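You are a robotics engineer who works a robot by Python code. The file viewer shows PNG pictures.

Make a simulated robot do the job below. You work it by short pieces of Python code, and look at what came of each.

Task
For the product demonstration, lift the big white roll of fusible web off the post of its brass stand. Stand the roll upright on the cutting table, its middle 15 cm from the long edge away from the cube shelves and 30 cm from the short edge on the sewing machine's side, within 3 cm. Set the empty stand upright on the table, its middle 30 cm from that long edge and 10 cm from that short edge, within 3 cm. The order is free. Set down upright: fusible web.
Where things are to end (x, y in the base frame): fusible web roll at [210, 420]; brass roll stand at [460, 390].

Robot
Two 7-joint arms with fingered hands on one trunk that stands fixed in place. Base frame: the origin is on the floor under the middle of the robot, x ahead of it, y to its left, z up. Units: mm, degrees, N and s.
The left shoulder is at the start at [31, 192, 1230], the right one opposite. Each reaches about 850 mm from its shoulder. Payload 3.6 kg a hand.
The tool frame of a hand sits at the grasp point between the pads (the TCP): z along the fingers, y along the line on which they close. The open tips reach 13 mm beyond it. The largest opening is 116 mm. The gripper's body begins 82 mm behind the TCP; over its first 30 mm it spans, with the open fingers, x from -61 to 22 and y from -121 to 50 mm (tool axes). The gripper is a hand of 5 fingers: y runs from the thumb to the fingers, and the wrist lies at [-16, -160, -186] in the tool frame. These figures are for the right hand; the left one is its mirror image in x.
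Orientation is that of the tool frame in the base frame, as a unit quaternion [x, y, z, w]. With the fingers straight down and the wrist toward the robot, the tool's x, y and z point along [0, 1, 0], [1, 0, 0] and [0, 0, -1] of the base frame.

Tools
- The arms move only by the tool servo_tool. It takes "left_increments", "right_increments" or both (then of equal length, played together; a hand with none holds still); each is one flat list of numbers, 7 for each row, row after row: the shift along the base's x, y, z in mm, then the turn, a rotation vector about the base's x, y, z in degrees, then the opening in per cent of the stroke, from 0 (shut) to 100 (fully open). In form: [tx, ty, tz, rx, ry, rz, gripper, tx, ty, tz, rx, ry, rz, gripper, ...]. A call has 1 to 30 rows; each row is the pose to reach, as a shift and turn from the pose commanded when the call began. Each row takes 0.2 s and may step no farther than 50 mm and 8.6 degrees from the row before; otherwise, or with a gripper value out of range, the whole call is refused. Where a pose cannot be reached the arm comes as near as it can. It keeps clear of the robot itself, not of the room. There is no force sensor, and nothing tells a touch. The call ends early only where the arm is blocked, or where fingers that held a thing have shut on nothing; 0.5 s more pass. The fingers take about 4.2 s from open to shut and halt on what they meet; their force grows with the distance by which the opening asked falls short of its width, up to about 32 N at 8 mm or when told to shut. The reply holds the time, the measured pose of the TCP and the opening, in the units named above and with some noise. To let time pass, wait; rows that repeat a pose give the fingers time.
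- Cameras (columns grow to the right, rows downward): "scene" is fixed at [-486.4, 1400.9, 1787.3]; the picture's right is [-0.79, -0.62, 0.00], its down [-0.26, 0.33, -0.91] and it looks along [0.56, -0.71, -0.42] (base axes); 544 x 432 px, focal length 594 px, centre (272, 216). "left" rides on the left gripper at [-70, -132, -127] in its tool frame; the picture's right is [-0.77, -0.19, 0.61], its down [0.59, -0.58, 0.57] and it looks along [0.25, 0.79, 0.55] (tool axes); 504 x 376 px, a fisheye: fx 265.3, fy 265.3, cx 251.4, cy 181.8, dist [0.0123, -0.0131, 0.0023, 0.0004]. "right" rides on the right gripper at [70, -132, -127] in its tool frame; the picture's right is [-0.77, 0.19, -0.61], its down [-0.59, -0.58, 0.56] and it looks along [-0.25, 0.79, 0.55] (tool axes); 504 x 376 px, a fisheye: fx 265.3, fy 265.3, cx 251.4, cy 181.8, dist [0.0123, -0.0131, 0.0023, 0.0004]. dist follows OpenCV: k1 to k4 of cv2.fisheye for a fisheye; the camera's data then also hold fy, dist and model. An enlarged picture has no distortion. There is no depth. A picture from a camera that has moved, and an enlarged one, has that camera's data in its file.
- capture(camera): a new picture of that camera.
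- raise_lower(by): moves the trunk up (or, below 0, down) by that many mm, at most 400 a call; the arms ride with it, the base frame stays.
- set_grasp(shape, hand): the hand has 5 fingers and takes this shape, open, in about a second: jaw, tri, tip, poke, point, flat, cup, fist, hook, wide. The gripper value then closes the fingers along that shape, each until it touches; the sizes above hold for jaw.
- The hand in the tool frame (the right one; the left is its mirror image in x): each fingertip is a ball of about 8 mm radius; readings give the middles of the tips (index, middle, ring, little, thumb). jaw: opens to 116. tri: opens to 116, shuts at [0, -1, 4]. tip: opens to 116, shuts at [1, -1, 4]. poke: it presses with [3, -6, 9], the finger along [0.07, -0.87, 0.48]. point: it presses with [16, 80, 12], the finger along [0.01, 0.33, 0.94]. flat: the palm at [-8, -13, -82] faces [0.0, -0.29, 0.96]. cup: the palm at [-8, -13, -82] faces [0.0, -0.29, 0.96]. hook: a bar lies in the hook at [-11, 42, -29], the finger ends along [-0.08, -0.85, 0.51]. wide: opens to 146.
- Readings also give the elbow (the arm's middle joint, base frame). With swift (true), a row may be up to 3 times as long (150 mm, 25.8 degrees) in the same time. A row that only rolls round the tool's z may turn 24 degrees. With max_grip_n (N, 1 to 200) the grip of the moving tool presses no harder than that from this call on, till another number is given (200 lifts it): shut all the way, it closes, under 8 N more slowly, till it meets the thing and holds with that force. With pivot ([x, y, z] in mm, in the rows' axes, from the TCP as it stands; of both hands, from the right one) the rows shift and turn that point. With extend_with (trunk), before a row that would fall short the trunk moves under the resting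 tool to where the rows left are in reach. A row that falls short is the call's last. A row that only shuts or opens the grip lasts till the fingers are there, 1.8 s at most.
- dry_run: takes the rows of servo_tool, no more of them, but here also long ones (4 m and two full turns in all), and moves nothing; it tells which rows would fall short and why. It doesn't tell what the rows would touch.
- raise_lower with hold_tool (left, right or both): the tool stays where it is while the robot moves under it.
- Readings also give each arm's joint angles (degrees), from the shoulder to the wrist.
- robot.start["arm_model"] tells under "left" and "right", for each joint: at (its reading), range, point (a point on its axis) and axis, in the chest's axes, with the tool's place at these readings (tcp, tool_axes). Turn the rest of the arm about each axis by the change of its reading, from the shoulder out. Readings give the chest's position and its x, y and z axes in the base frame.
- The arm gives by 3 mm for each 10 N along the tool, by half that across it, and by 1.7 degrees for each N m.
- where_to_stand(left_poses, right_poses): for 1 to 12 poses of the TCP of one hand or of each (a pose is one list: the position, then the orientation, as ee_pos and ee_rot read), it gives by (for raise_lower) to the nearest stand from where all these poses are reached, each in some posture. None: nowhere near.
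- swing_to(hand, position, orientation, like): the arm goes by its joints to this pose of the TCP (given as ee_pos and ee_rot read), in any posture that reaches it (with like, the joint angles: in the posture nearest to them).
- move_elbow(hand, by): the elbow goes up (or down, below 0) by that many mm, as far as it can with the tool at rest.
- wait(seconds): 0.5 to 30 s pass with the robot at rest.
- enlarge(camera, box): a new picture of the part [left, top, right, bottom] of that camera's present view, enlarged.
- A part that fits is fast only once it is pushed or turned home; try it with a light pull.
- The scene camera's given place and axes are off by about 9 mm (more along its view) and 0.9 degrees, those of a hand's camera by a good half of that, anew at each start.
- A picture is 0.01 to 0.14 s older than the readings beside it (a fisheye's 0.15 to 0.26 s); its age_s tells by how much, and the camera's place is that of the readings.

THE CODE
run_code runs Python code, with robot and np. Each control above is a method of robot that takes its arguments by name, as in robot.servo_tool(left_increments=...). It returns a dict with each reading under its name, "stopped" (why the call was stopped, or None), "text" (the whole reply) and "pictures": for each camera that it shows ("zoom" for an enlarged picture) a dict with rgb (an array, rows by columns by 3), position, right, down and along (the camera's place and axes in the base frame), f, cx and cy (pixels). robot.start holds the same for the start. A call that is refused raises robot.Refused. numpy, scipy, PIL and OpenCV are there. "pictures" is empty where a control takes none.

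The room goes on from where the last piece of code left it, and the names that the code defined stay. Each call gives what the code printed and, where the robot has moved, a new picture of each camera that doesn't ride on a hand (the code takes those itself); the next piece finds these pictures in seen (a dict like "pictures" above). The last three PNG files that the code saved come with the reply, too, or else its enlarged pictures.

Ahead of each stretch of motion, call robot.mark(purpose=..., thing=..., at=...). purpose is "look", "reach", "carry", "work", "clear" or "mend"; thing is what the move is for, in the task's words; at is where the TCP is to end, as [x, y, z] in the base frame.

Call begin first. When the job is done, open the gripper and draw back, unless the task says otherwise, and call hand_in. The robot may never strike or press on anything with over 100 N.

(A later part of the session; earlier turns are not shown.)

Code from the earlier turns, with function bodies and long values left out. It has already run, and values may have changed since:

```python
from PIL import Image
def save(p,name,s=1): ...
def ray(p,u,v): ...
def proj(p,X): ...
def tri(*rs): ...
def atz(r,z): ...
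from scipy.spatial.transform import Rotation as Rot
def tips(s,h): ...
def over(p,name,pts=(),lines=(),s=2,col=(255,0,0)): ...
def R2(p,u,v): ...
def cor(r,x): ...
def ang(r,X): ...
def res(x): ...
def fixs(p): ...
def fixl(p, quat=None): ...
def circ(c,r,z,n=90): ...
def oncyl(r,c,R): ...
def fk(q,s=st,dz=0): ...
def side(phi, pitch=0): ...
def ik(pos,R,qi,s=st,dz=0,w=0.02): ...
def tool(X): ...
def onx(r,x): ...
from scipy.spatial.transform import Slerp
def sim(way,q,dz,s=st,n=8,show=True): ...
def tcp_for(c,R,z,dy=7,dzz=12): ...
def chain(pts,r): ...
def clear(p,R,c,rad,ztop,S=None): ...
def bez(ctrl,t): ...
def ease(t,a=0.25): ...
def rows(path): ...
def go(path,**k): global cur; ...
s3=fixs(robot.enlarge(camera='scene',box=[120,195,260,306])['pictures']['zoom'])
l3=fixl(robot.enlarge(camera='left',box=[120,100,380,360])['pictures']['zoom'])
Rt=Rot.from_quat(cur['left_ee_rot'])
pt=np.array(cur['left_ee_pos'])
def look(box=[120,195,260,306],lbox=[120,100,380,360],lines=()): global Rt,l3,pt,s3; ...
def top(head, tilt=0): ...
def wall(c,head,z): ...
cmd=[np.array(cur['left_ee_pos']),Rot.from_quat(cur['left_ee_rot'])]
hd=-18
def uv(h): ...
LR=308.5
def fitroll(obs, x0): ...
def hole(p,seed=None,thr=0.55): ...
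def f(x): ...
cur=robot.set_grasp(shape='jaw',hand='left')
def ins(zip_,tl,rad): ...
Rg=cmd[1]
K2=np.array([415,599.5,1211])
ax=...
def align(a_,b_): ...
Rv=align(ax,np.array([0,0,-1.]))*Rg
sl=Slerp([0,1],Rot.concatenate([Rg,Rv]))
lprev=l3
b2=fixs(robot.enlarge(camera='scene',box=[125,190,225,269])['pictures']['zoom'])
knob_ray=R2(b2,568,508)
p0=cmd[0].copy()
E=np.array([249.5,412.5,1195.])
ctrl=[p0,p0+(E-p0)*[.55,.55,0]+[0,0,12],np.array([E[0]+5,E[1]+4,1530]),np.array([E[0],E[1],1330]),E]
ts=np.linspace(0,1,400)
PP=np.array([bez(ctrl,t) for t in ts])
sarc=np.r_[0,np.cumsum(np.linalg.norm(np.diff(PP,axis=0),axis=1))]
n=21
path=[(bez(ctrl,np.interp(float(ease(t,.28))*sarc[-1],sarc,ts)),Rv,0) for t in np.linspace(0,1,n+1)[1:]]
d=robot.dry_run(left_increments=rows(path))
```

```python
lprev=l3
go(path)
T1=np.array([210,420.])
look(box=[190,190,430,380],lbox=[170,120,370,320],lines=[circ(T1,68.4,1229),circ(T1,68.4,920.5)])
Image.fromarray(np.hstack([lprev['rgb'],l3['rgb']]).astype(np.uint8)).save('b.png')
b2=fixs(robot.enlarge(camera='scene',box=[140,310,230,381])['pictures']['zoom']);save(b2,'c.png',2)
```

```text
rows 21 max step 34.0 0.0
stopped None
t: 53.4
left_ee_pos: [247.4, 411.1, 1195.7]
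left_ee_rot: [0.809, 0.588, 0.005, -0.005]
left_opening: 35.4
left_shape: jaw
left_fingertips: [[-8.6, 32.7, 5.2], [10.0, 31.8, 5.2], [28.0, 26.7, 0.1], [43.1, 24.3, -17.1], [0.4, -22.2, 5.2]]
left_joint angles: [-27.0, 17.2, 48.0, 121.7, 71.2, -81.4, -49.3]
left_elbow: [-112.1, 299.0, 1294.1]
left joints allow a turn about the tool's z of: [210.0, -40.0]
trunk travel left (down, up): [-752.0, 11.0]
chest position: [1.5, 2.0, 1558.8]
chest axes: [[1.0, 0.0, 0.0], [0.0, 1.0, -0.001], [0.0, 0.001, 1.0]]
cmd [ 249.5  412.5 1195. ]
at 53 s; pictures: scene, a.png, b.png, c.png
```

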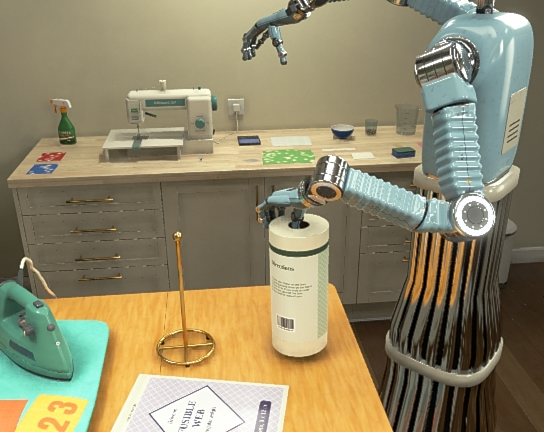

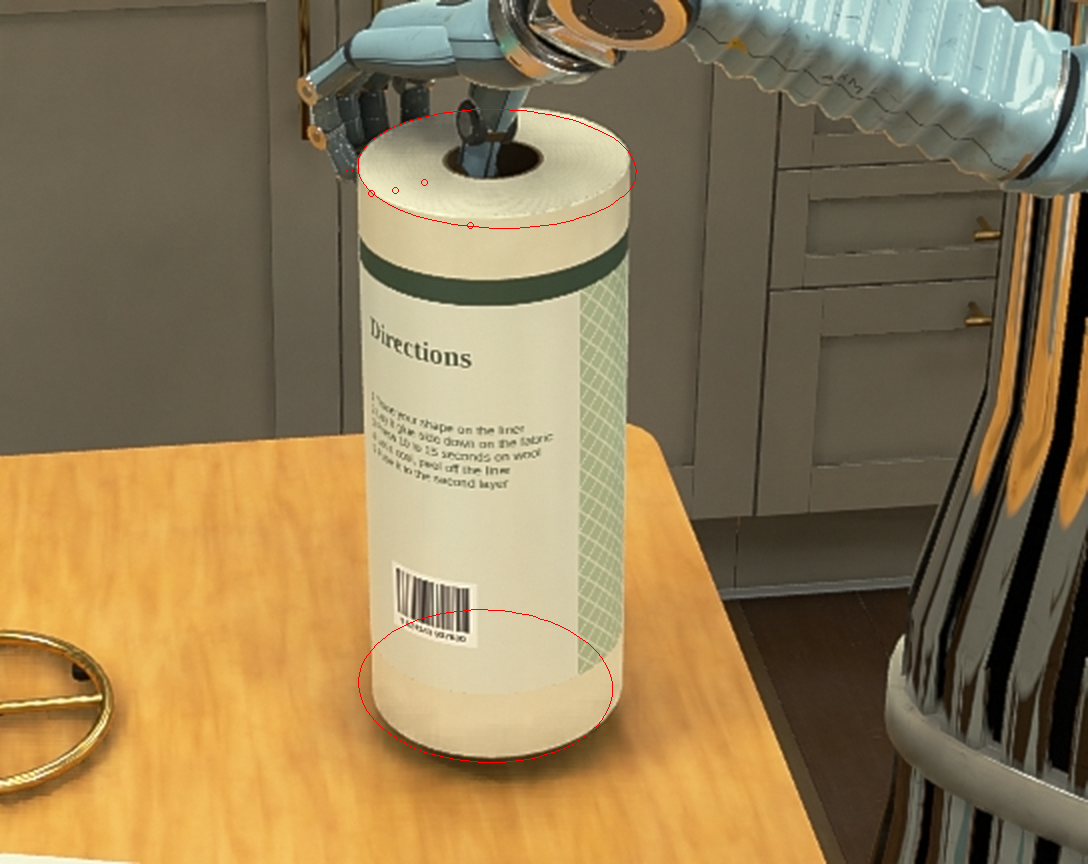

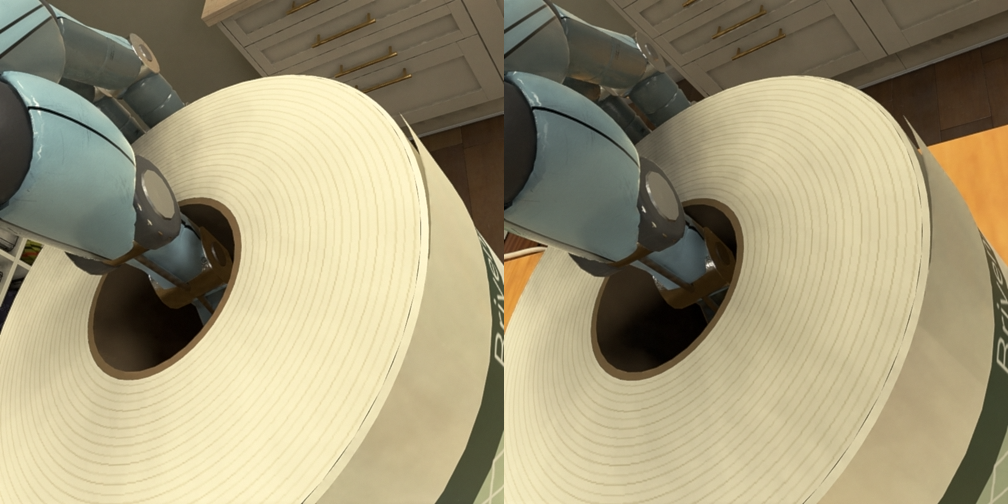

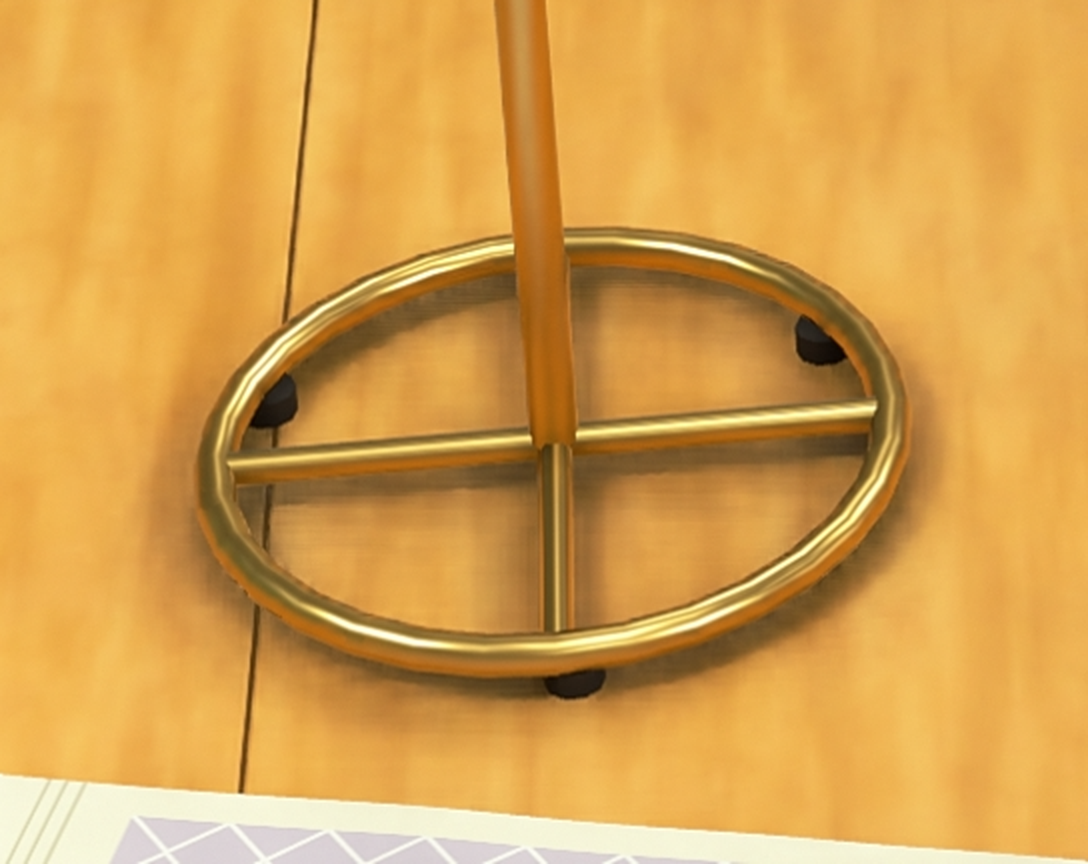

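```python
cx=atz(R2(b2,554,437),913);print(cx)
for z in(900,902,904,906):
    F=np.array([atz(R2(b2,*p),z) for p in[(575,681),(269,412),(824,348)]]);print(z,F.mean(0)-cx)
b4=fixs(robot.enlarge(camera='scene',box=[255,305,345,376])['pictures']['zoom']);save(b4,'c.png',2)
tc,ax=fitroll([(R2(s3,493,159),0,0),(R2(l3,329,573),0,0),(R2(s3,495,758),68.4,LR),(R2(s3,420,744),68.4,LR),(R2(s3,575,744),68.4,LR),(R2(s3,372,680),68,None),(R2(s3,622,680),68,None)],[210,420,1230])
```

```text
[413.5 599.5 913. ]
900 [  3.4  -3.  -13. ]
902 [  1.4  -1.3 -11. ]
904 [-0.6  0.5 -9. ]
906 [-2.7  2.3 -7. ]
top [ 212.5  418.2 1229.6] bottom [206.4 414.8 921.2] lean 1.3 toward -151 rms 1.6 top in tool [ -3.5 -35.5 -33.9] axis in tool deg [-1.8 -0.8]
at 53 s; pictures: c.png
```

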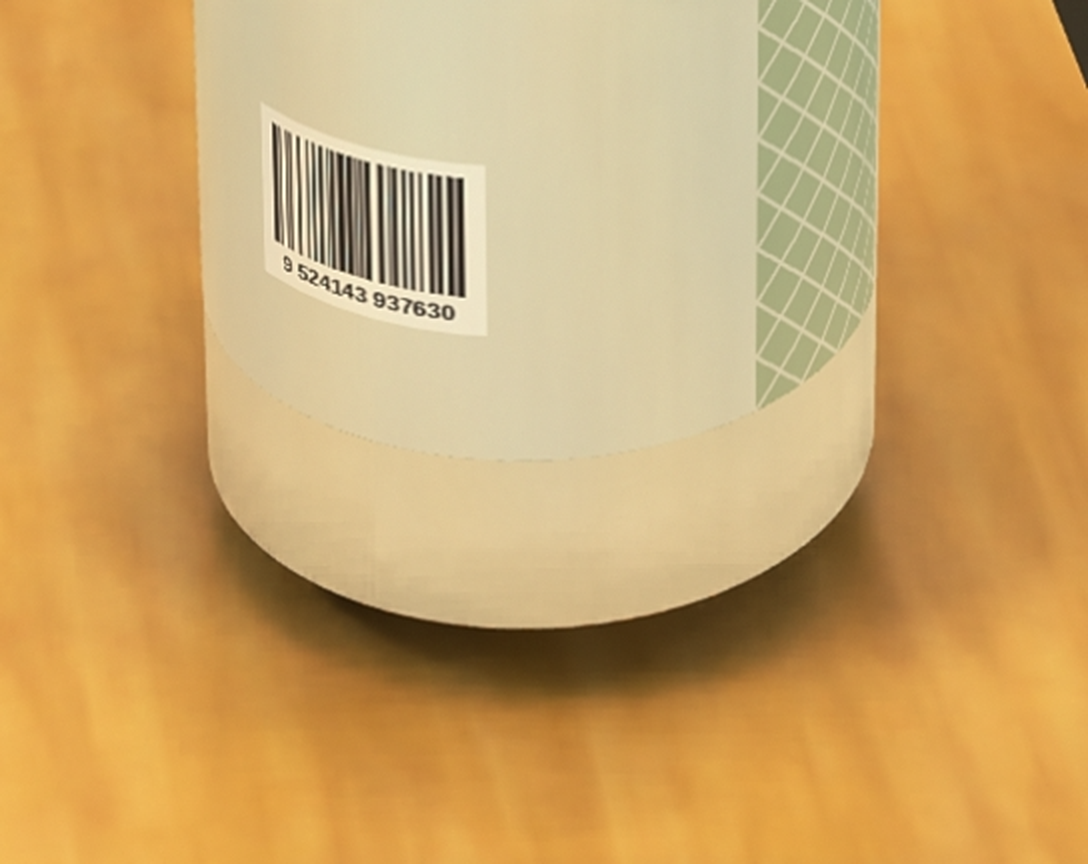

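```python
p0=cmd[0].copy();Rv2=Rot.from_rotvec(align(ax,np.array([0,0,-1.])).as_rotvec()*0.85)*Rv;sl=Slerp([0,1],Rot.concatenate([Rv,Rv2]))
go([(p0+np.array([0,1.5,0])*k+[0,0,-z],sl(k),0) for z,k in((3,.4),(9,.8),(14,1),(17.5,1),(19.5,1))])
b5=fixs(robot.enlarge(camera='scene',box=[255,305,345,376])['pictures']['zoom']);over(b5,'c.png',lines=[circ(T1,68.4,903.4)])
```

```text
rows 5 max step 6.0 0.4
stopped None
t: 54.6
left_ee_pos: [249.4, 413.4, 1179.5]
left_ee_rot: [0.808, 0.59, 0.014, -0.003]
left_opening: 35.3
left_shape: jaw
left_fingertips: [[-8.6, 32.7, 5.2], [10.0, 31.8, 5.2], [28.0, 26.7, 0.1], [43.1, 24.3, -17.1], [0.4, -22.2, 5.2]]
left_joint angles: [-27.2, 15.5, 47.0, 119.4, 70.7, -78.8, -53.3]
left_elbow: [-113.3, 286.6, 1290.6]
left joints allow a turn about the tool's z of: [260.0, -30.0]
trunk travel left (down, up): [-752.0, 11.0]
chest position: [1.5, 2.0, 1558.9]
chest axes: [[1.0, 0.0, 0.0], [0.0, 1.0, -0.001], [0.0, 0.001, 1.0]]
cmd [ 249.5  414.  1175.5]
at 55 s; pictures: scene, c.png
```

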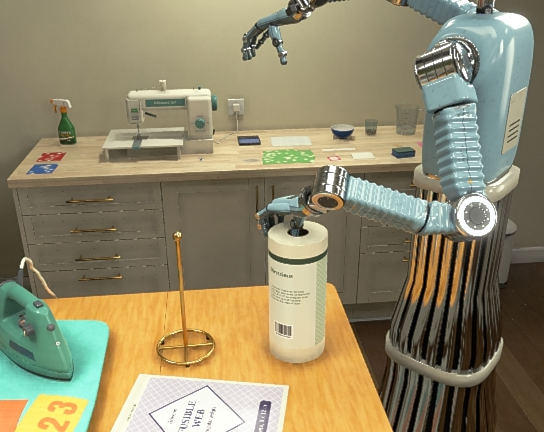

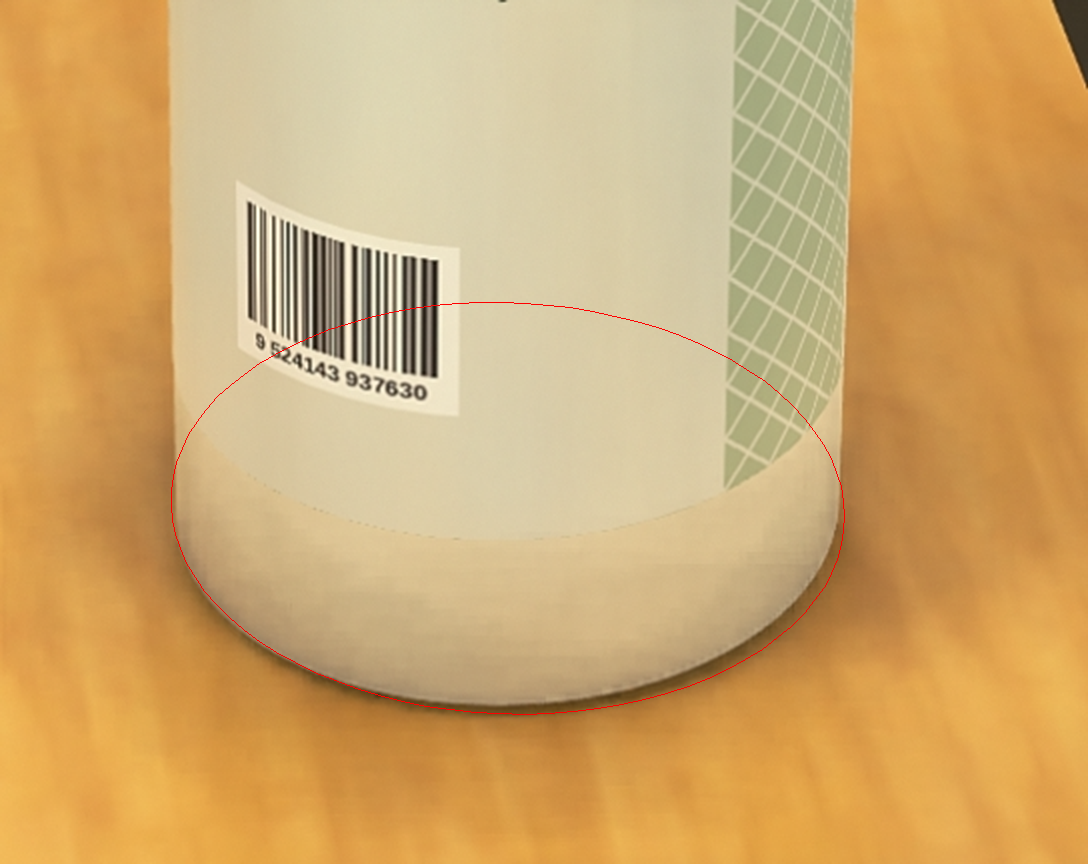

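```python
p0=cmd[0].copy();UP=p0+[0,0,66]
robot.mark(purpose='clear',thing='fusible web roll',at=[float(v) for v in UP])
go([(p0,Rv2,36),(p0,Rv2,42),(p0,Rv2,48),(p0,Rv2,54),(p0+[0,0,1],Rv2,57),(p0+[0,0,5],Rv2,57),(p0+[0,0,16],Rv2,57),(p0+[0,0,33],Rv2,57),(p0+[0,0,51],Rv2,57),(UP,Rv2,57)])
assert cur['stopped'] is None
K3=np.array([413.3,600.5,1211]);Rk=top(hd,-6);GK=K3-Rk.apply([0.3,2.5,1]);print(GK)
robot.mark(purpose='reach',thing='brass roll stand',at=[float(v) for v in GK])
PK=GK+[1,1,27];sl=Slerp([0,1],Rot.concatenate([Rv2,Rk]));n=13
ctrl=[UP,UP+[20,20,35],PK+[-20,-20,45],PK]
path=[(bez(ctrl,float(ease(t,.15))),sl(t),57-17*min(1,t*1.5)) for t in np.linspace(0,1,n+1)[1:]]
go(path)
look(box=[135,190,235,269],lbox=[195,150,345,300],lines=[circ(K3,10.6,1211)])
print(tips(cur,'left'))
```

```text
rows 10 max step 18.0 0.0
stopped None
t: 58.4
left_ee_pos: [246.4, 412.3, 1243.9]
left_ee_rot: [0.81, 0.587, 0.014, -0.003]
left_opening: 65.9
left_shape: jaw
left_fingertips: [[-8.6, 40.0, 5.1], [8.7, 40.7, 4.8], [28.0, 39.8, -0.6], [44.0, 44.1, -17.0], [0.1, -41.7, 4.6]]
left_joint angles: [-27.6, 21.9, 51.3, 126.4, 75.4, -83.6, -42.9]
left_elbow: [-115.3, 323.7, 1307.4]
left joints allow a turn about the tool's z of: [210.0, -30.0]
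trunk travel left (down, up): [-752.0, 11.0]
chest position: [0.6, 0.7, 1559.0]
chest axes: [[1.0, 0.0001, 0.0003], [-0.0001, 1.0, -0.0003], [-0.0003, 0.0003, 1.0]]
cmd [ 249.5  414.  1241.5]
[ 410.7  601.  1211.7]
rows 13 max step 29.8 0.4
stopped None
t: 61.4
left_ee_pos: [411.3, 601.2, 1240.8]
left_ee_rot: [0.809, 0.585, 0.031, 0.043]
left_opening: 48.3
left_shape: jaw
left_fingertips: [[-8.7, 30.8, 3.6], [10.4, 32.7, 5.0], [28.0, 32.3, 0.0], [44.0, 34.2, -16.9], [0.0, -31.9, 4.9]]
left_joint angles: [6.7, 49.8, 43.8, 59.4, 78.6, -79.8, -67.9]
left_elbow: [72.7, 442.4, 1378.4]
left joints allow a turn about the tool's z of: [10.0, -160.0]
trunk travel left (down, up): [-752.0, 11.0]
chest position: [0.6, 0.8, 1559.4]
chest axes: [[1.0, 0.0, 0.0003], [0.0, 1.0, -0.0004], [-0.0003, 0.0004, 1.0]]
cmd [ 411.7  602.  1238.7]
[[ 438.   583.2 1240.5]
 [ 445.9  600.7 1239.3]
 [ 450.6  617.7 1244.2]
 [ 455.7  632.9 1261.2]
 [ 381.7  611.  1232.5]]
at 61 s; pictures: scene, a.png, b.png
```

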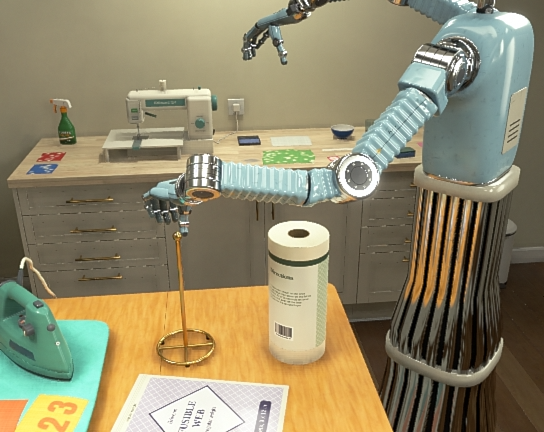

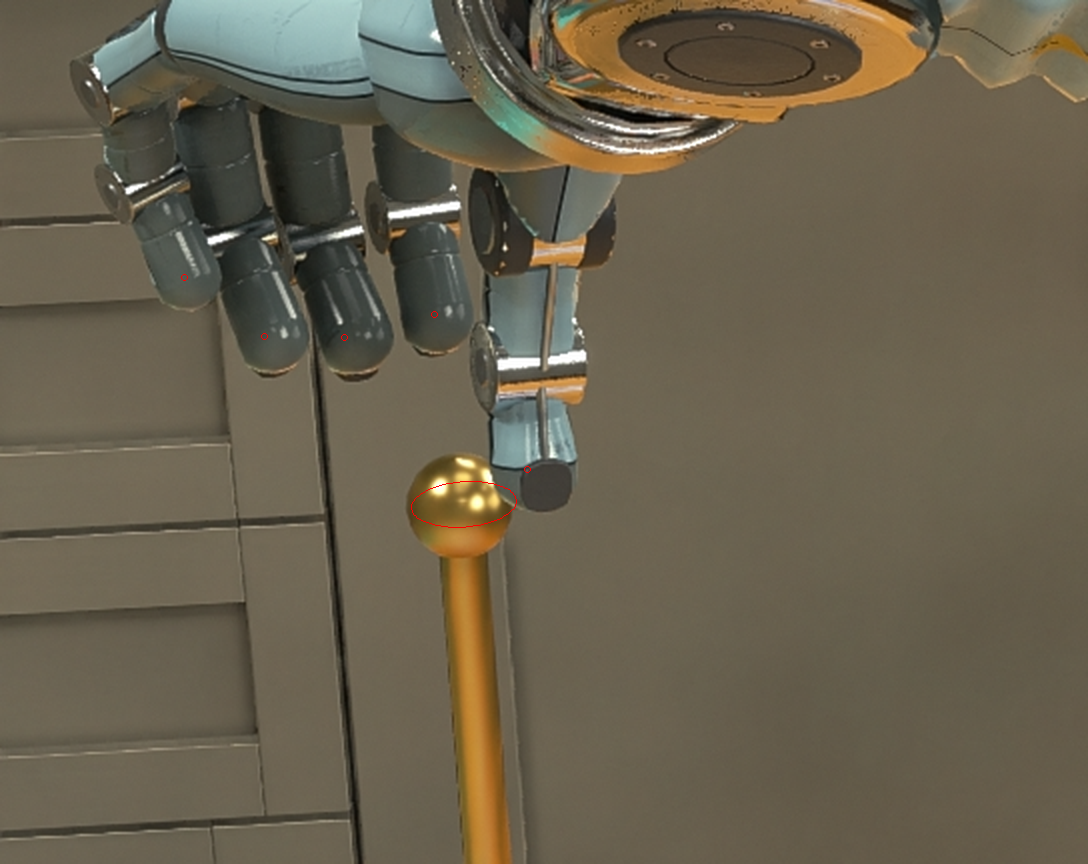

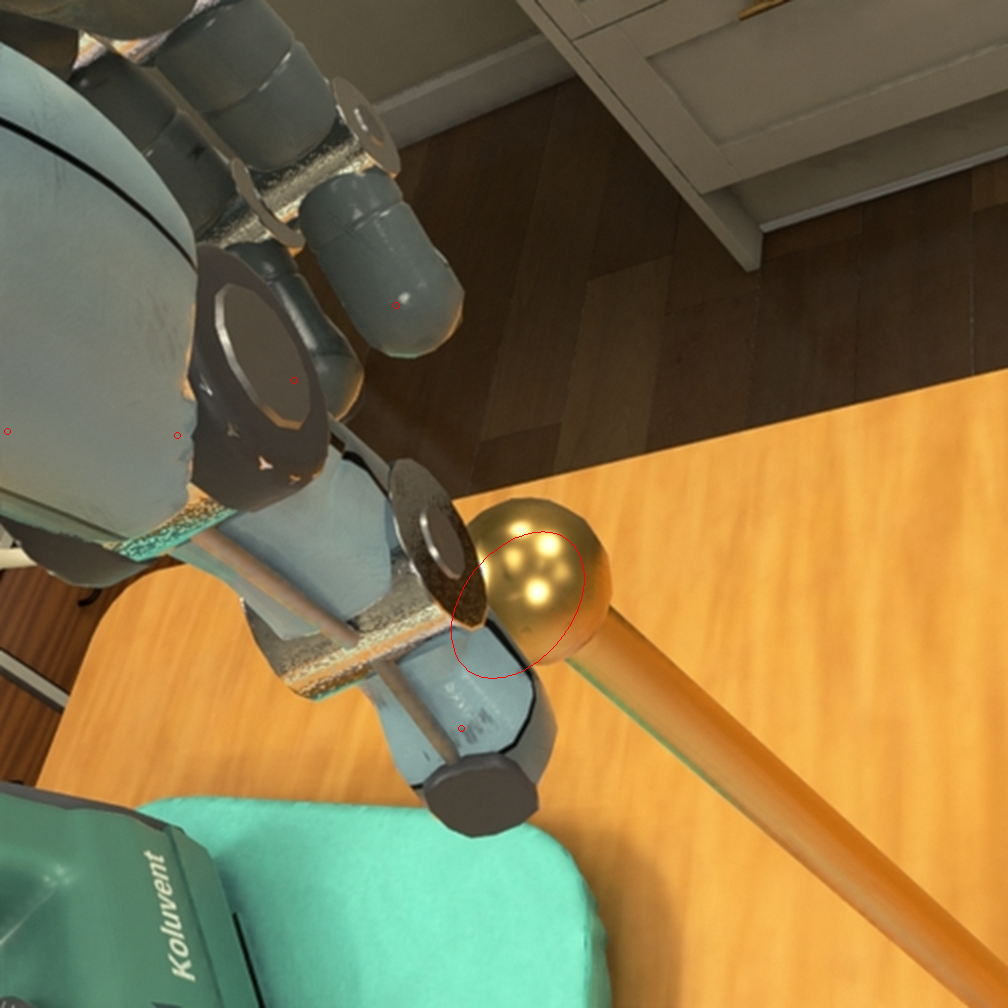

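```python
kc,e=tri(R2(s3,460,505),R2(l3,528,582));print(kc,e,tool(kc))
o,d=R2(l3,528,582);print('by size',[np.linalg.norm(np.cross(kc-o,R2(l3,*p)[1])) for p in[(528,498),(612,582),(545,664)]])
# the scene picture shows the fingertips about 1 mm off their readings, so blend with the earlier measure
kc=0.65*kc+0.35*(o+d*((K3-o)@d));print(kc,tool(kc))
assert np.linalg.norm(kc-K3)<7
off=pt-cmd[0];GK=kc-Rk.apply([0.2,2.5,1])-off;print(GK)
robot.mark(purpose='reach',thing='brass roll stand',at=[float(v) for v in GK])
p0=cmd[0].copy()
go([(p0+(GK-p0)*[k,k,t],Rk,g) for k,t,g in((.4,.15,37),(.8,.45,34),(1,.8,31),(1,1,28))])
look(box=[135,190,235,269],lbox=[195,150,345,300],lines=[circ(kc,10.6,kc[2])])
print(tips(cur,'left'),tool(kc))
```

```text
[ 417.5  597.8 1208.4] [np.float64(0.09586522212050994), np.float64(0.09586522212047564)] [-1.2  3.5 33. ]
by size [np.float64(10.985002338929485), np.float64(11.181447659011328), np.float64(10.77517928982952)]
[ 416.3  597.7 1209.5] [-1.7  2.5 31.8]
[ 414.2  599.1 1208.1]
rows 4 max step 10.7 0.0
stopped None
t: 62.6
left_ee_pos: [413.2, 596.8, 1209.8]
left_ee_rot: [0.809, 0.585, 0.031, 0.043]
left_opening: 30.8
left_shape: jaw
left_fingertips: [[-9.3, 23.6, 3.9], [10.5, 24.2, 3.9], [27.3, 24.8, -0.2], [43.7, 27.9, -17.3], [-0.1, -22.9, 4.1]]
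left_joint angles: [7.1, 47.8, 43.0, 56.5, 78.1, -77.6, -71.6]
left_elbow: [76.9, 436.0, 1371.5]
left joints allow a turn about the tool's z of: [10.0, -160.0]
trunk travel left (down, up): [-752.0, 11.0]
chest position: [0.6, 0.8, 1559.4]
chest axes: [[1.0, 0.0, 0.0003], [0.0, 1.0, -0.0004], [-0.0003, 0.0004, 1.0]]
cmd [ 414.2  599.1 1208.1]
[[ 433.   580.5 1208.4]
 [ 439.7  599.1 1208.5]
 [ 445.2  615.  1212.6]
 [ 451.5  630.2 1230. ]
 [ 392.   603.7 1203.3]] [1.8 2.6 0.6]
at 63 s; pictures: scene, a.png, b.png
```

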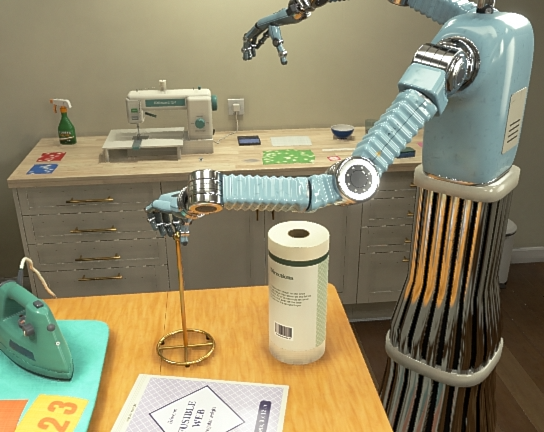

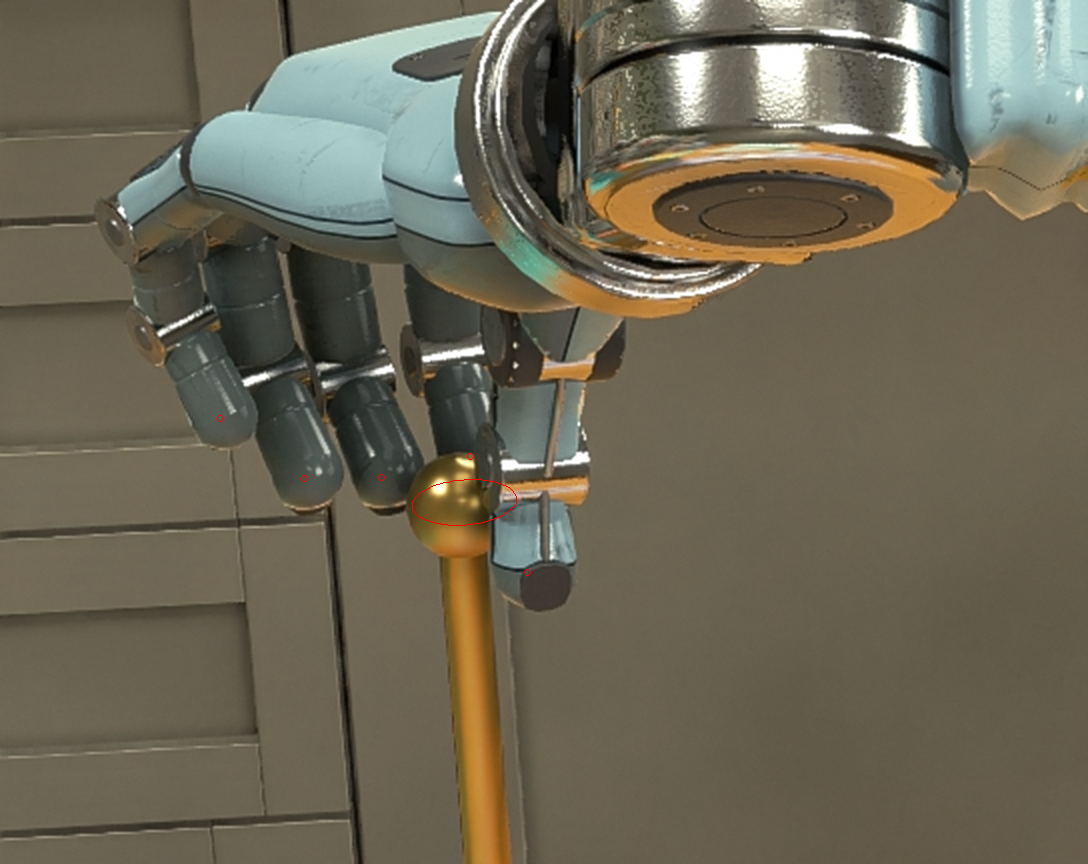

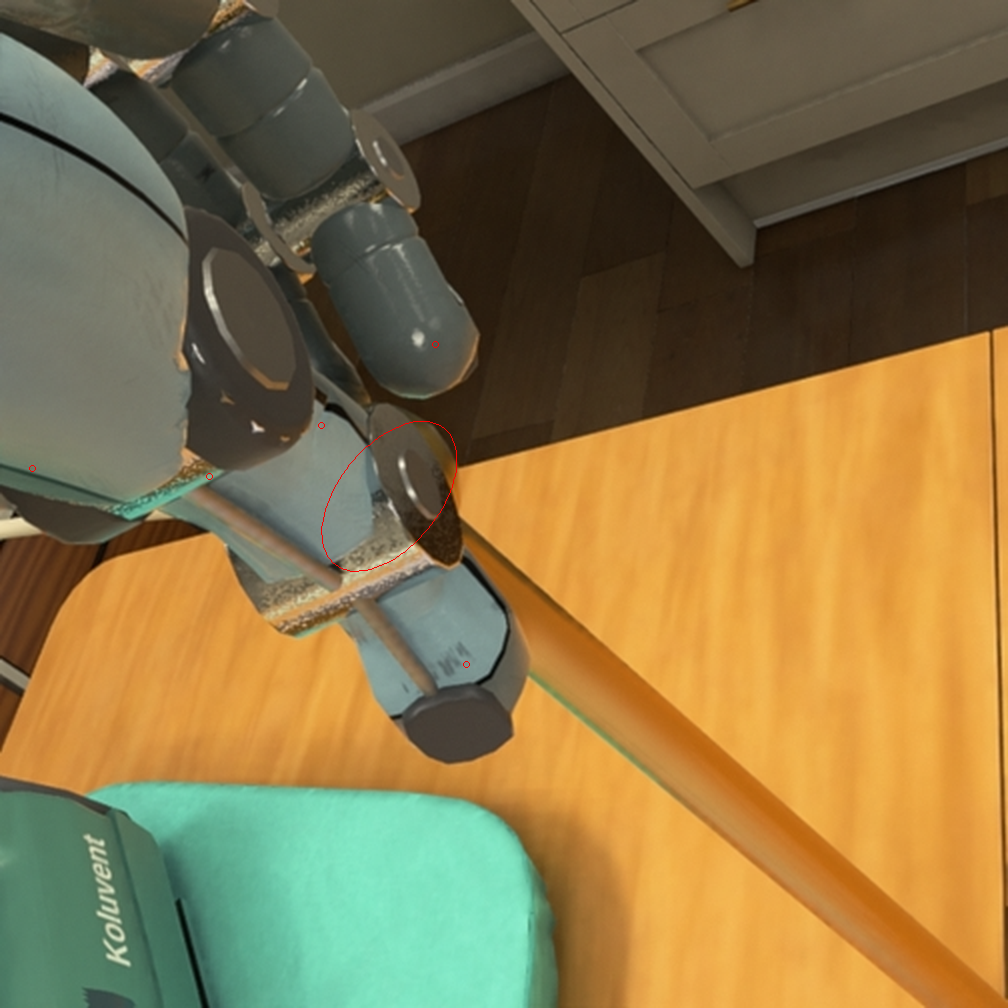

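```python
GK=GK+[0.8,2.4,-1.5]
go([(GK,Rk,25),(GK,Rk,0)],max_grip_n=20)
look(box=[135,190,235,269],lbox=[195,150,345,300],lines=[circ(kc,10.6,kc[2])])
print(tips(cur,'left'),tool(kc))
b3=fixs(robot.enlarge(camera='scene',box=[140,310,230,381])['pictures']['zoom'])
Image.fromarray(np.hstack([b2['rgb'],b3['rgb']]).astype(np.uint8)).save('c.png')
```

```text
rows 2 max step 2.9 0
stopped None
t: 65.0
left_ee_pos: [413.2, 600.4, 1209.5]
left_ee_rot: [0.809, 0.585, 0.031, 0.043]
left_opening: 12.1
left_shape: jaw
left_fingertips: [[-8.0, 13.7, 4.3], [9.9, 13.8, 3.9], [27.7, 7.7, 1.0], [43.8, 11.3, -17.0], [-0.3, -14.0, 3.3]]
left_joint angles: [7.6, 48.1, 43.0, 55.2, 78.2, -77.5, -72.5]
left_elbow: [79.0, 438.0, 1368.9]
left joints allow a turn about the tool's z of: [10.0, -160.0]
trunk travel left (down, up): [-752.0, 11.0]
chest position: [0.3, 2.3, 1560.5]
chest axes: [[1.0, 0.0002, 0.0001], [-0.0002, 1.0, -0.0007], [-0.0001, 0.0007, 1.0]]
cmd [ 415.   601.5 1206.6]
[[ 424.1  588.4 1206.7]
 [ 429.7  605.4 1207.1]
 [ 429.3  624.3 1209.3]
 [ 435.9  639.  1227.6]
 [ 400.2  604.4 1204.7]] [-1.6  3.7  0.4]
at 65 s; pictures: scene, a.png, b.png, c.png
```

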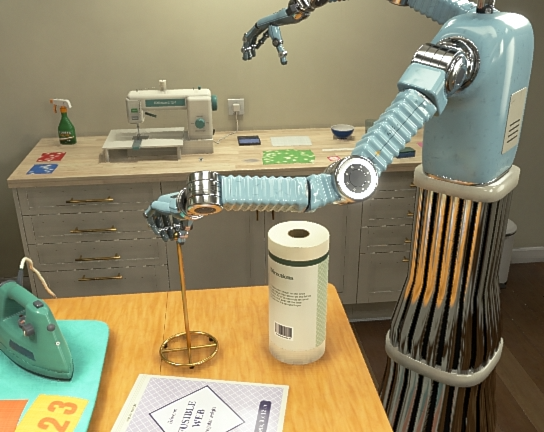

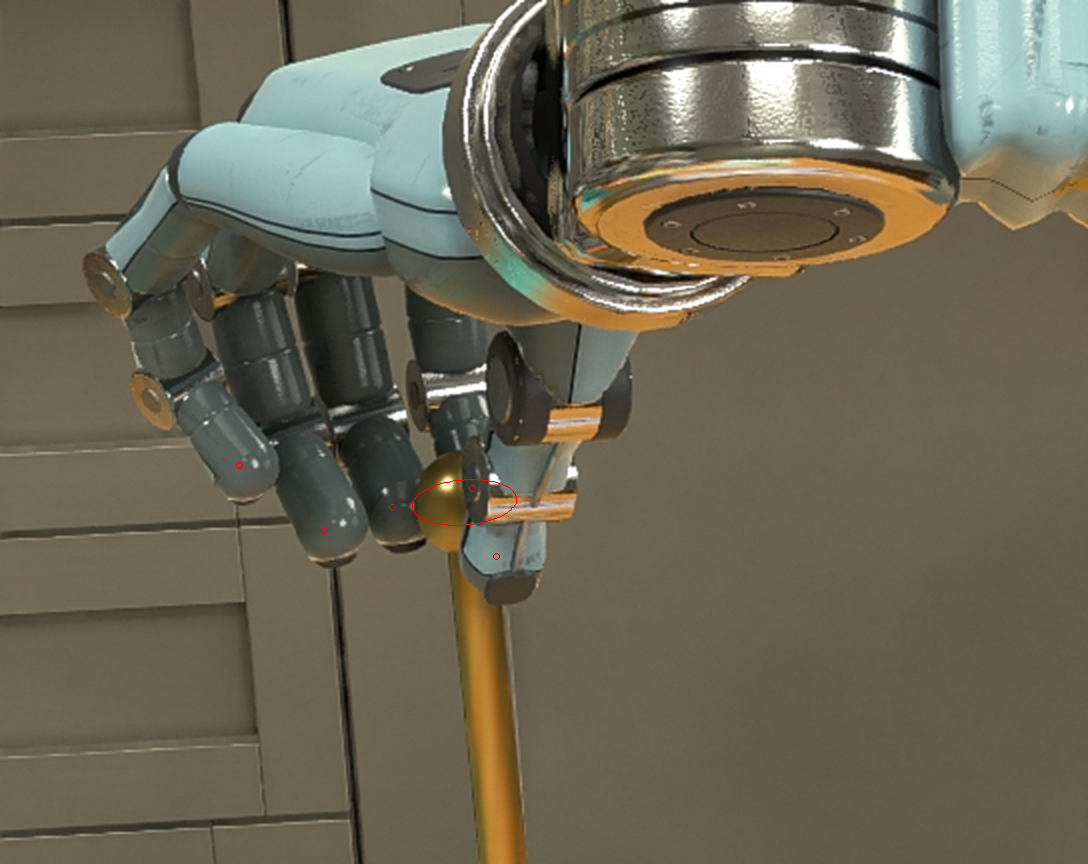

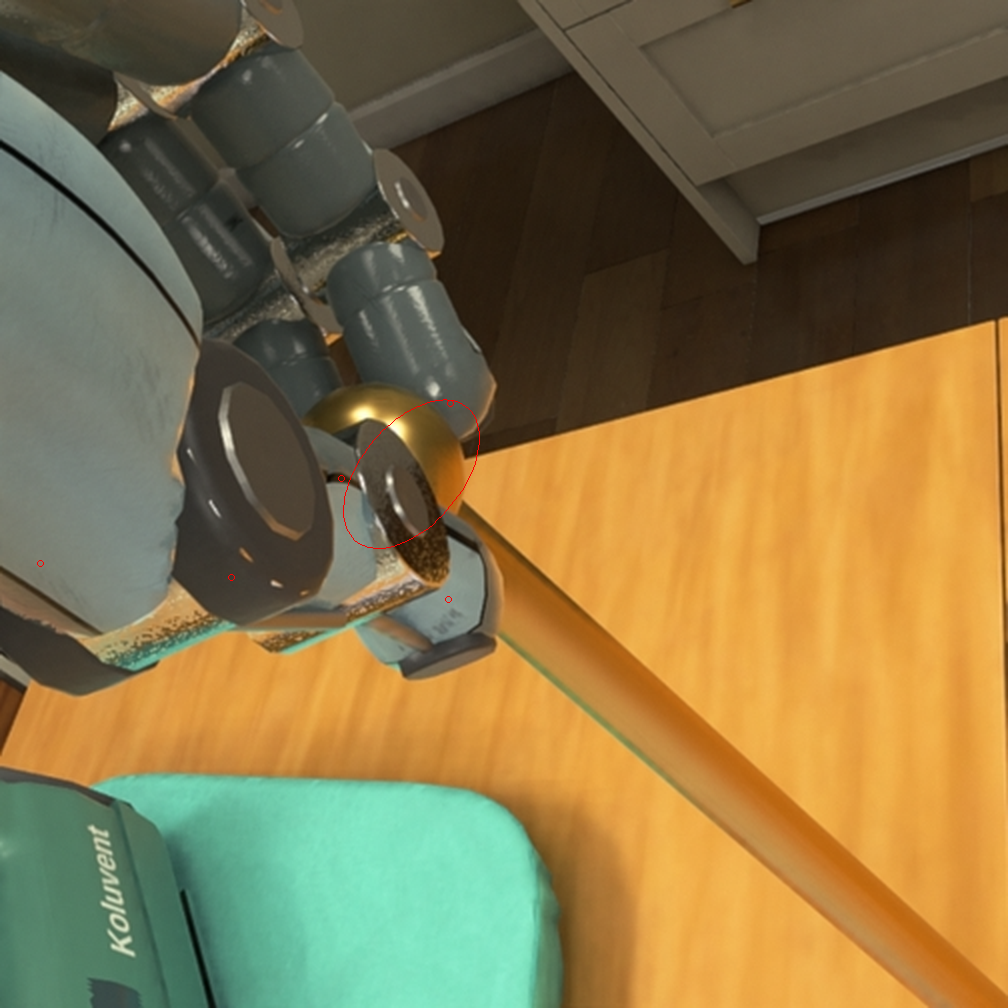

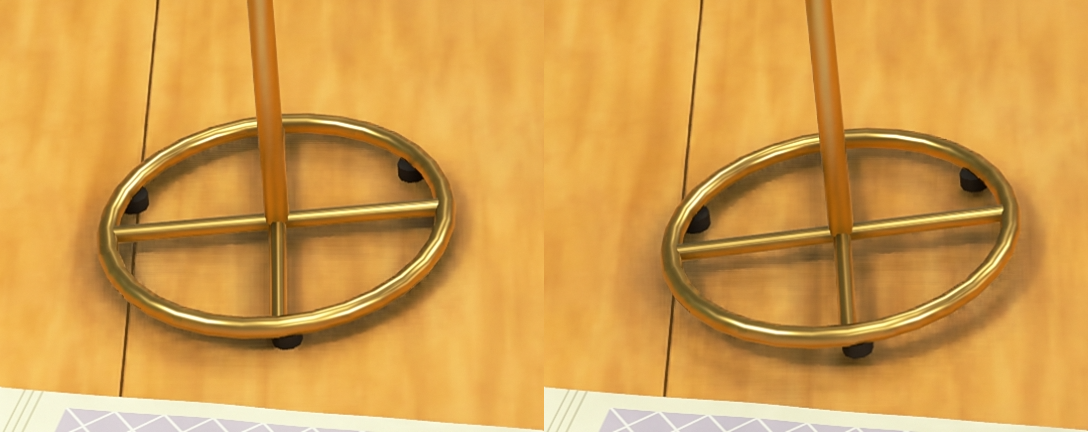

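```python
kt=np.array([0.8,0.8,-1.5])
def standfit(r_):
    k=pt+Rt.apply(kt);o,d=r_;b_=d@(o-k);t=-b_+np.sqrt(b_*b_-((o-k)@(o-k)-297.5**2));t2=-b_-np.sqrt(b_*b_-((o-k)@(o-k)-297.5**2))
    X=min([o+d*t,o+d*t2],key=lambda X:X[2]);a_=(X-k)/297.5;print('knob',k,'base',X,'lean',np.degrees(np.arccos(-a_[2])));return k,X,a_
k,X,a_=standfit(ray(b3,297,231))
Rs=align(a_,np.array([0,0,-1.]))*Rk;sl=Slerp([0,1],Rot.concatenate([Rk,Rs]));lprev=l3
robot.mark(purpose='carry',thing='brass roll stand',at=[460,390,1208])
go([(GK+np.array([0,0,z]),sl(k_),0) for z,k_ in((4,.1),(12,.4),(22,.8),(28,1))])
look(box=[90,190,330,380],lbox=[195,150,345,300])
Image.fromarray(np.hstack([lprev['rgb'],l3['rgb']]).astype(np.uint8)).save('b.png')
b3=fixs(robot.enlarge(camera='scene',box=[140,305,230,376])['pictures']['zoom']);save(b3,'c.png',2)
```

```text
knob [ 414.1  601.  1211.1] base [400.4 601.  913.9] lean 2.6379249726884124
rows 4 max step 10.0 1.1
stopped None
t: 67.0
left_ee_pos: [414.6, 599.9, 1238.2]
left_ee_rot: [0.808, 0.584, 0.052, 0.054]
left_opening: 11.4
left_shape: jaw
left_fingertips: [[-9.2, 13.1, 3.8], [9.5, 13.3, 5.3], [27.7, 7.7, 1.0], [43.8, 11.3, -17.0], [0.2, -13.0, 2.5]]
left_joint angles: [5.9, 48.0, 45.1, 60.2, 79.7, -78.3, -70.1]
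left_elbow: [68.7, 437.7, 1370.2]
left joints allow a turn about the tool's z of: [20.0, -170.0]
trunk travel left (down, up): [-752.0, 11.0]
chest position: [0.4, 2.3, 1560.5]
chest axes: [[1.0, 0.0, 0.0001], [0.0, 1.0, -0.0007], [-0.0001, 0.0007, 1.0]]
cmd [ 415.   601.5 1234.6]
at 67 s; pictures: scene, a.png, b.png, c.png
```

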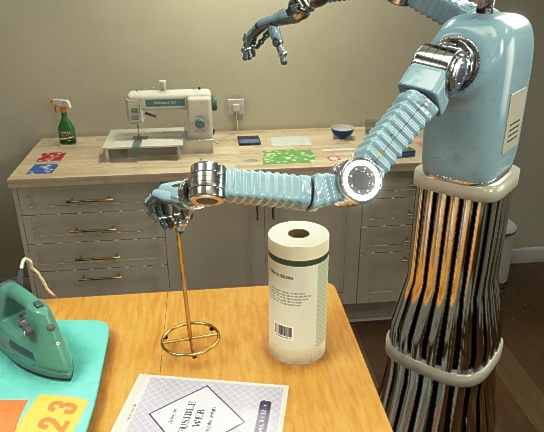

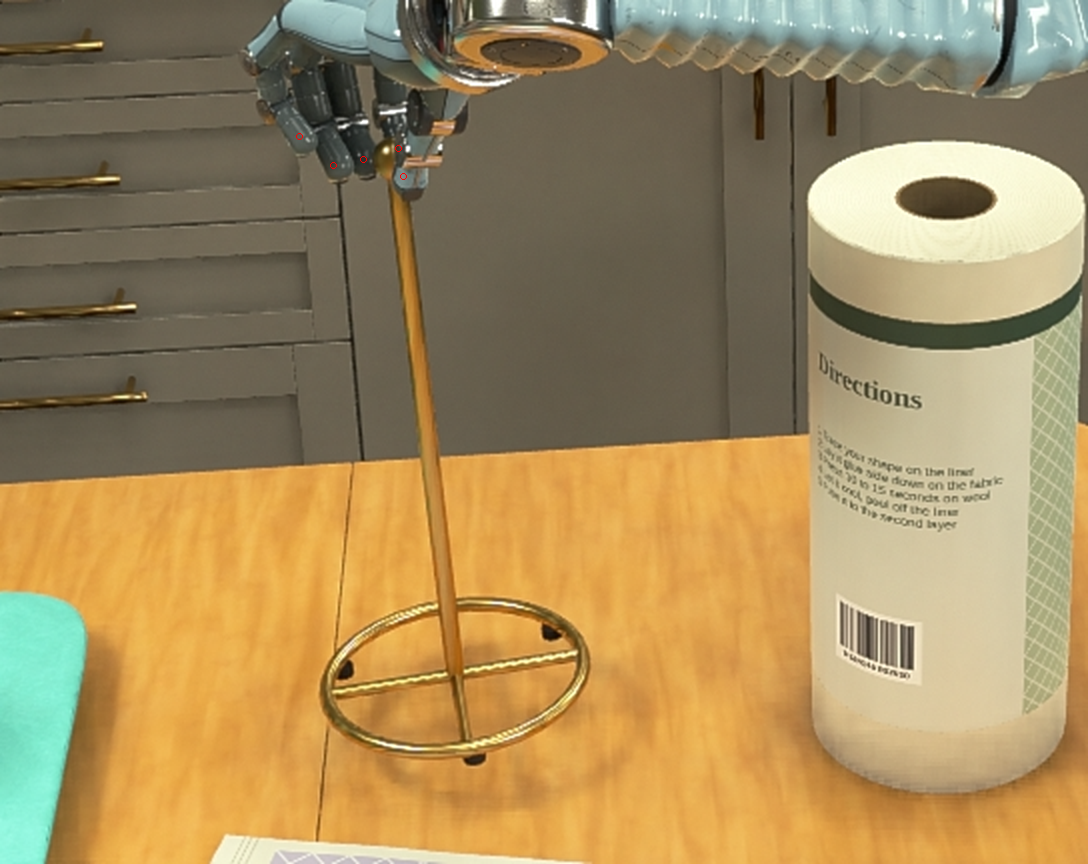

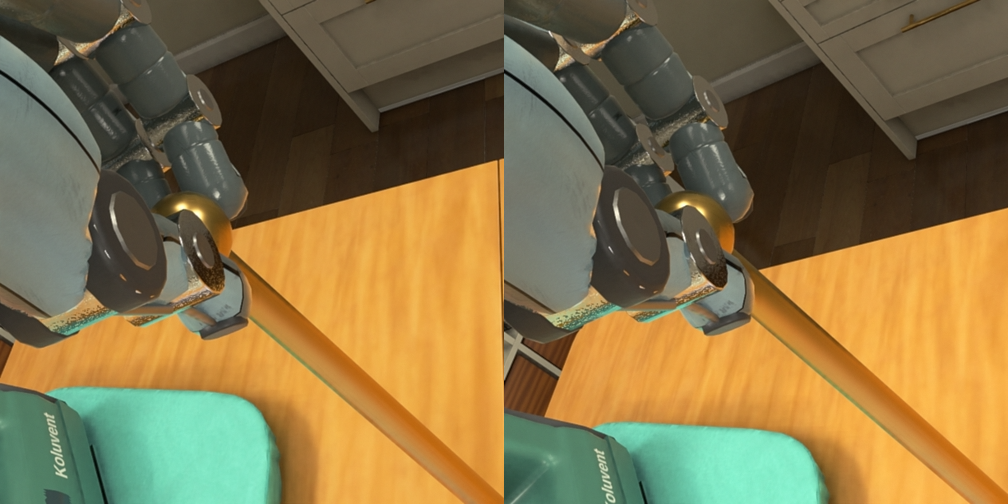

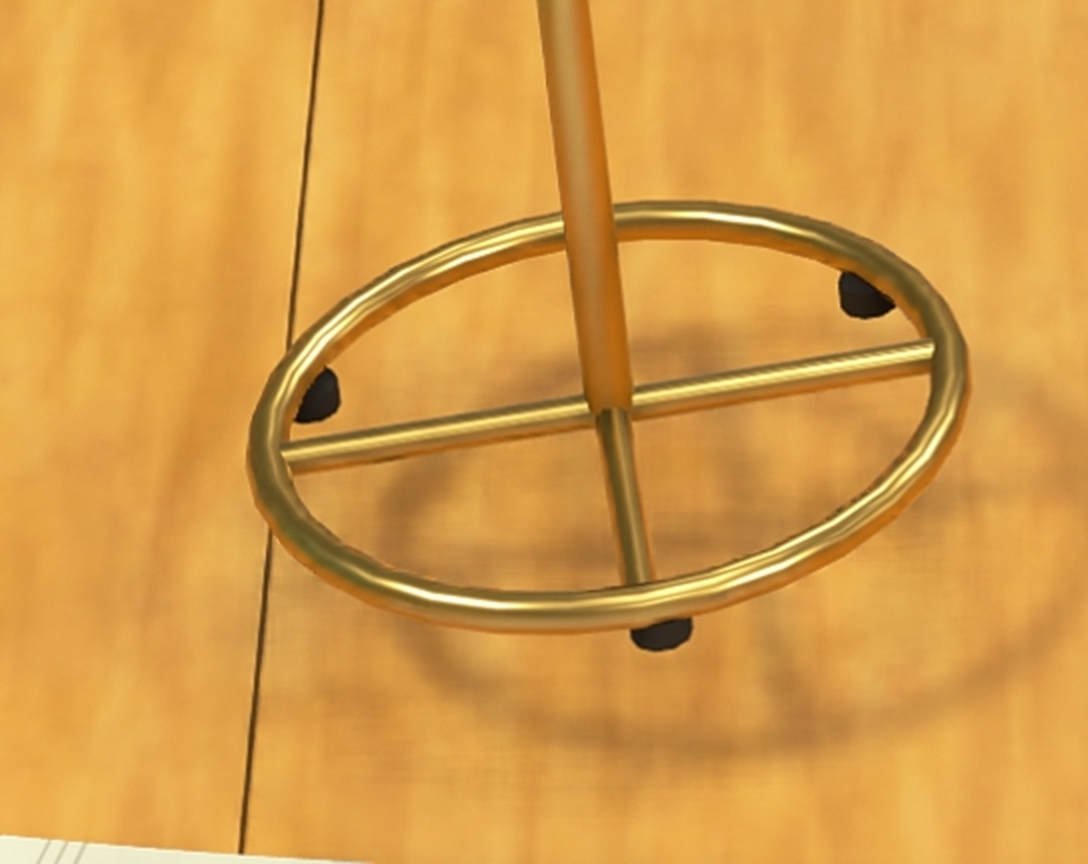

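```python
k,X,a_=standfit(R2(b3,610,403))
Rs2=align(a_,np.array([0,0,-1.]))*Rs;sl=Slerp([0,1],Rot.concatenate([Rs,Rs2]))
p0=cmd[0].copy();E=np.array([460,390.5,p0[2]-12]);n=13
path=[(bez([p0,p0+[10,-50,8],E+[-3,15,20],E],float(ease(t,.3))),sl(min(1,t*1.3)),0) for t in np.linspace(0,1,n+1)[1:]]
q=np.array(cur['left_joint angles'])
for p,R,g in path:
    q,e=ik(p,R,q,cur);J=fk(q,cur)[2];S_=np.array([list(J[3]*(1-t)+J[5]*t)+[60] for t in np.linspace(0,1,12)])
    print(p,J[3],round(clear(np.zeros(3),Rot.identity(),T1,68.5,1212,S_)),round(clear(p,R,T1,68.5,1212)))
print(robot.dry_run(left_increments=rows(path))['text'])
```

```text
knob [ 415.4  600.5 1239.8] base [396.5 598.1 942.9] lean 3.66750342467091
[ 415.4  599.4 1235. ] [  70.7  437.9 1369.3] 111 128
[ 416.9  592.2 1235.9] [  67.2  434.2 1363.9] 107 124
[ 419.8  578.4 1237.3] [  61.8  427.5 1354.9] 100 117
[ 424.5  555.7 1238.7] [  54.7  416.9 1342.4] 91 109
[ 430.6  527.4 1239.5] [  48.1  403.9 1329.1] 81 101
[ 436.9  497.7 1239.5] [  43.1  390.2 1316.8] 72 97
[ 443.3  468.4 1238.5] [  39.7  376.2 1306. ] 64 94
[ 449.1  441.2 1236.4] [  37.7  362.6 1296.7] 58 91
[ 454.1  418.  1233.2] [  36.4  350.1 1289.1] 53 87
[ 457.6  402.1 1229.3] [  35.5  340.4 1283.7] 49 83
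[ 459.2  394.2 1225.8] [  35.2  335.5 1281.1] 47 81
[ 459.9  391.2 1223.5] [  34.9  333.2 1280. ] 46 79
[ 460.   390.5 1222.6] [  34.8  332.6 1279.7] 45 78
rows 13 max step 30.4 0.4
every row is in reach
left fingertips at the last pose, as now bent (base frame): [[469.0, 376.0, 1223.0], [475.0, 394.0, 1223.0], [475.0, 412.0, 1227.0], [479.0, 428.0, 1245.0], [447.0, 393.0, 1219.0]]
at 67 s; pictures: scene
```

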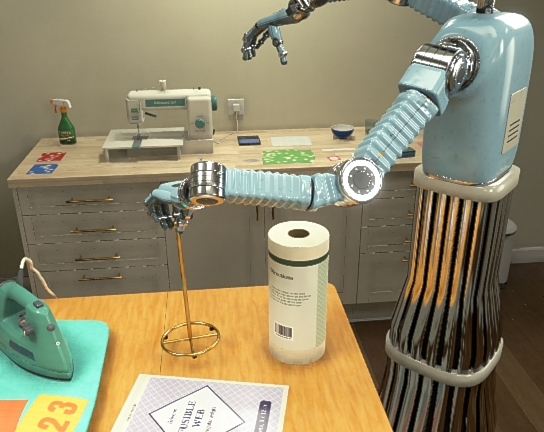

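```python
lprev=l3;go(path)
T2=np.array([460,390.])
look(box=[150,150,420,365],lbox=[195,150,345,300],lines=[circ(T2,69,929),circ(T1,68.4,1212)])
Image.fromarray(np.hstack([lprev['rgb'],l3['rgb']]).astype(np.uint8)).save('b.png')
b3=fixs(robot.enlarge(camera='scene',box=[185,262,275,333])['pictures']['zoom']);over(b3,'c.png',lines=[circ(T2,69,929)])
```

```text
rows 13 max step 30.4 0.4
stopped None
t: 70.0
left_ee_pos: [459.0, 389.4, 1224.9]
left_ee_rot: [0.806, 0.583, 0.078, 0.069]
left_opening: 10.4
left_shape: jaw
left_fingertips: [[-9.1, 11.5, 3.6], [9.2, 12.0, 4.7], [27.7, 7.7, 1.0], [43.8, 11.3, -17.0], [-0.8, -13.6, 4.3]]
left_joint angles: [-1.8, 23.3, 32.9, 104.9, 60.9, -68.1, -43.7]
left_elbow: [34.5, 332.2, 1278.1]
left joints allow a turn about the tool's z of: [110.0, -50.0]
trunk travel left (down, up): [-752.0, 11.0]
chest position: [-0.6, 0.5, 1559.2]
chest axes: [[1.0, 0.0001, 0.0], [-0.0001, 1.0, -0.0005], [0.0, 0.0005, 1.0]]
cmd [ 460.   390.5 1222.6]
at 70 s; pictures: scene, a.png, b.png, c.png
```

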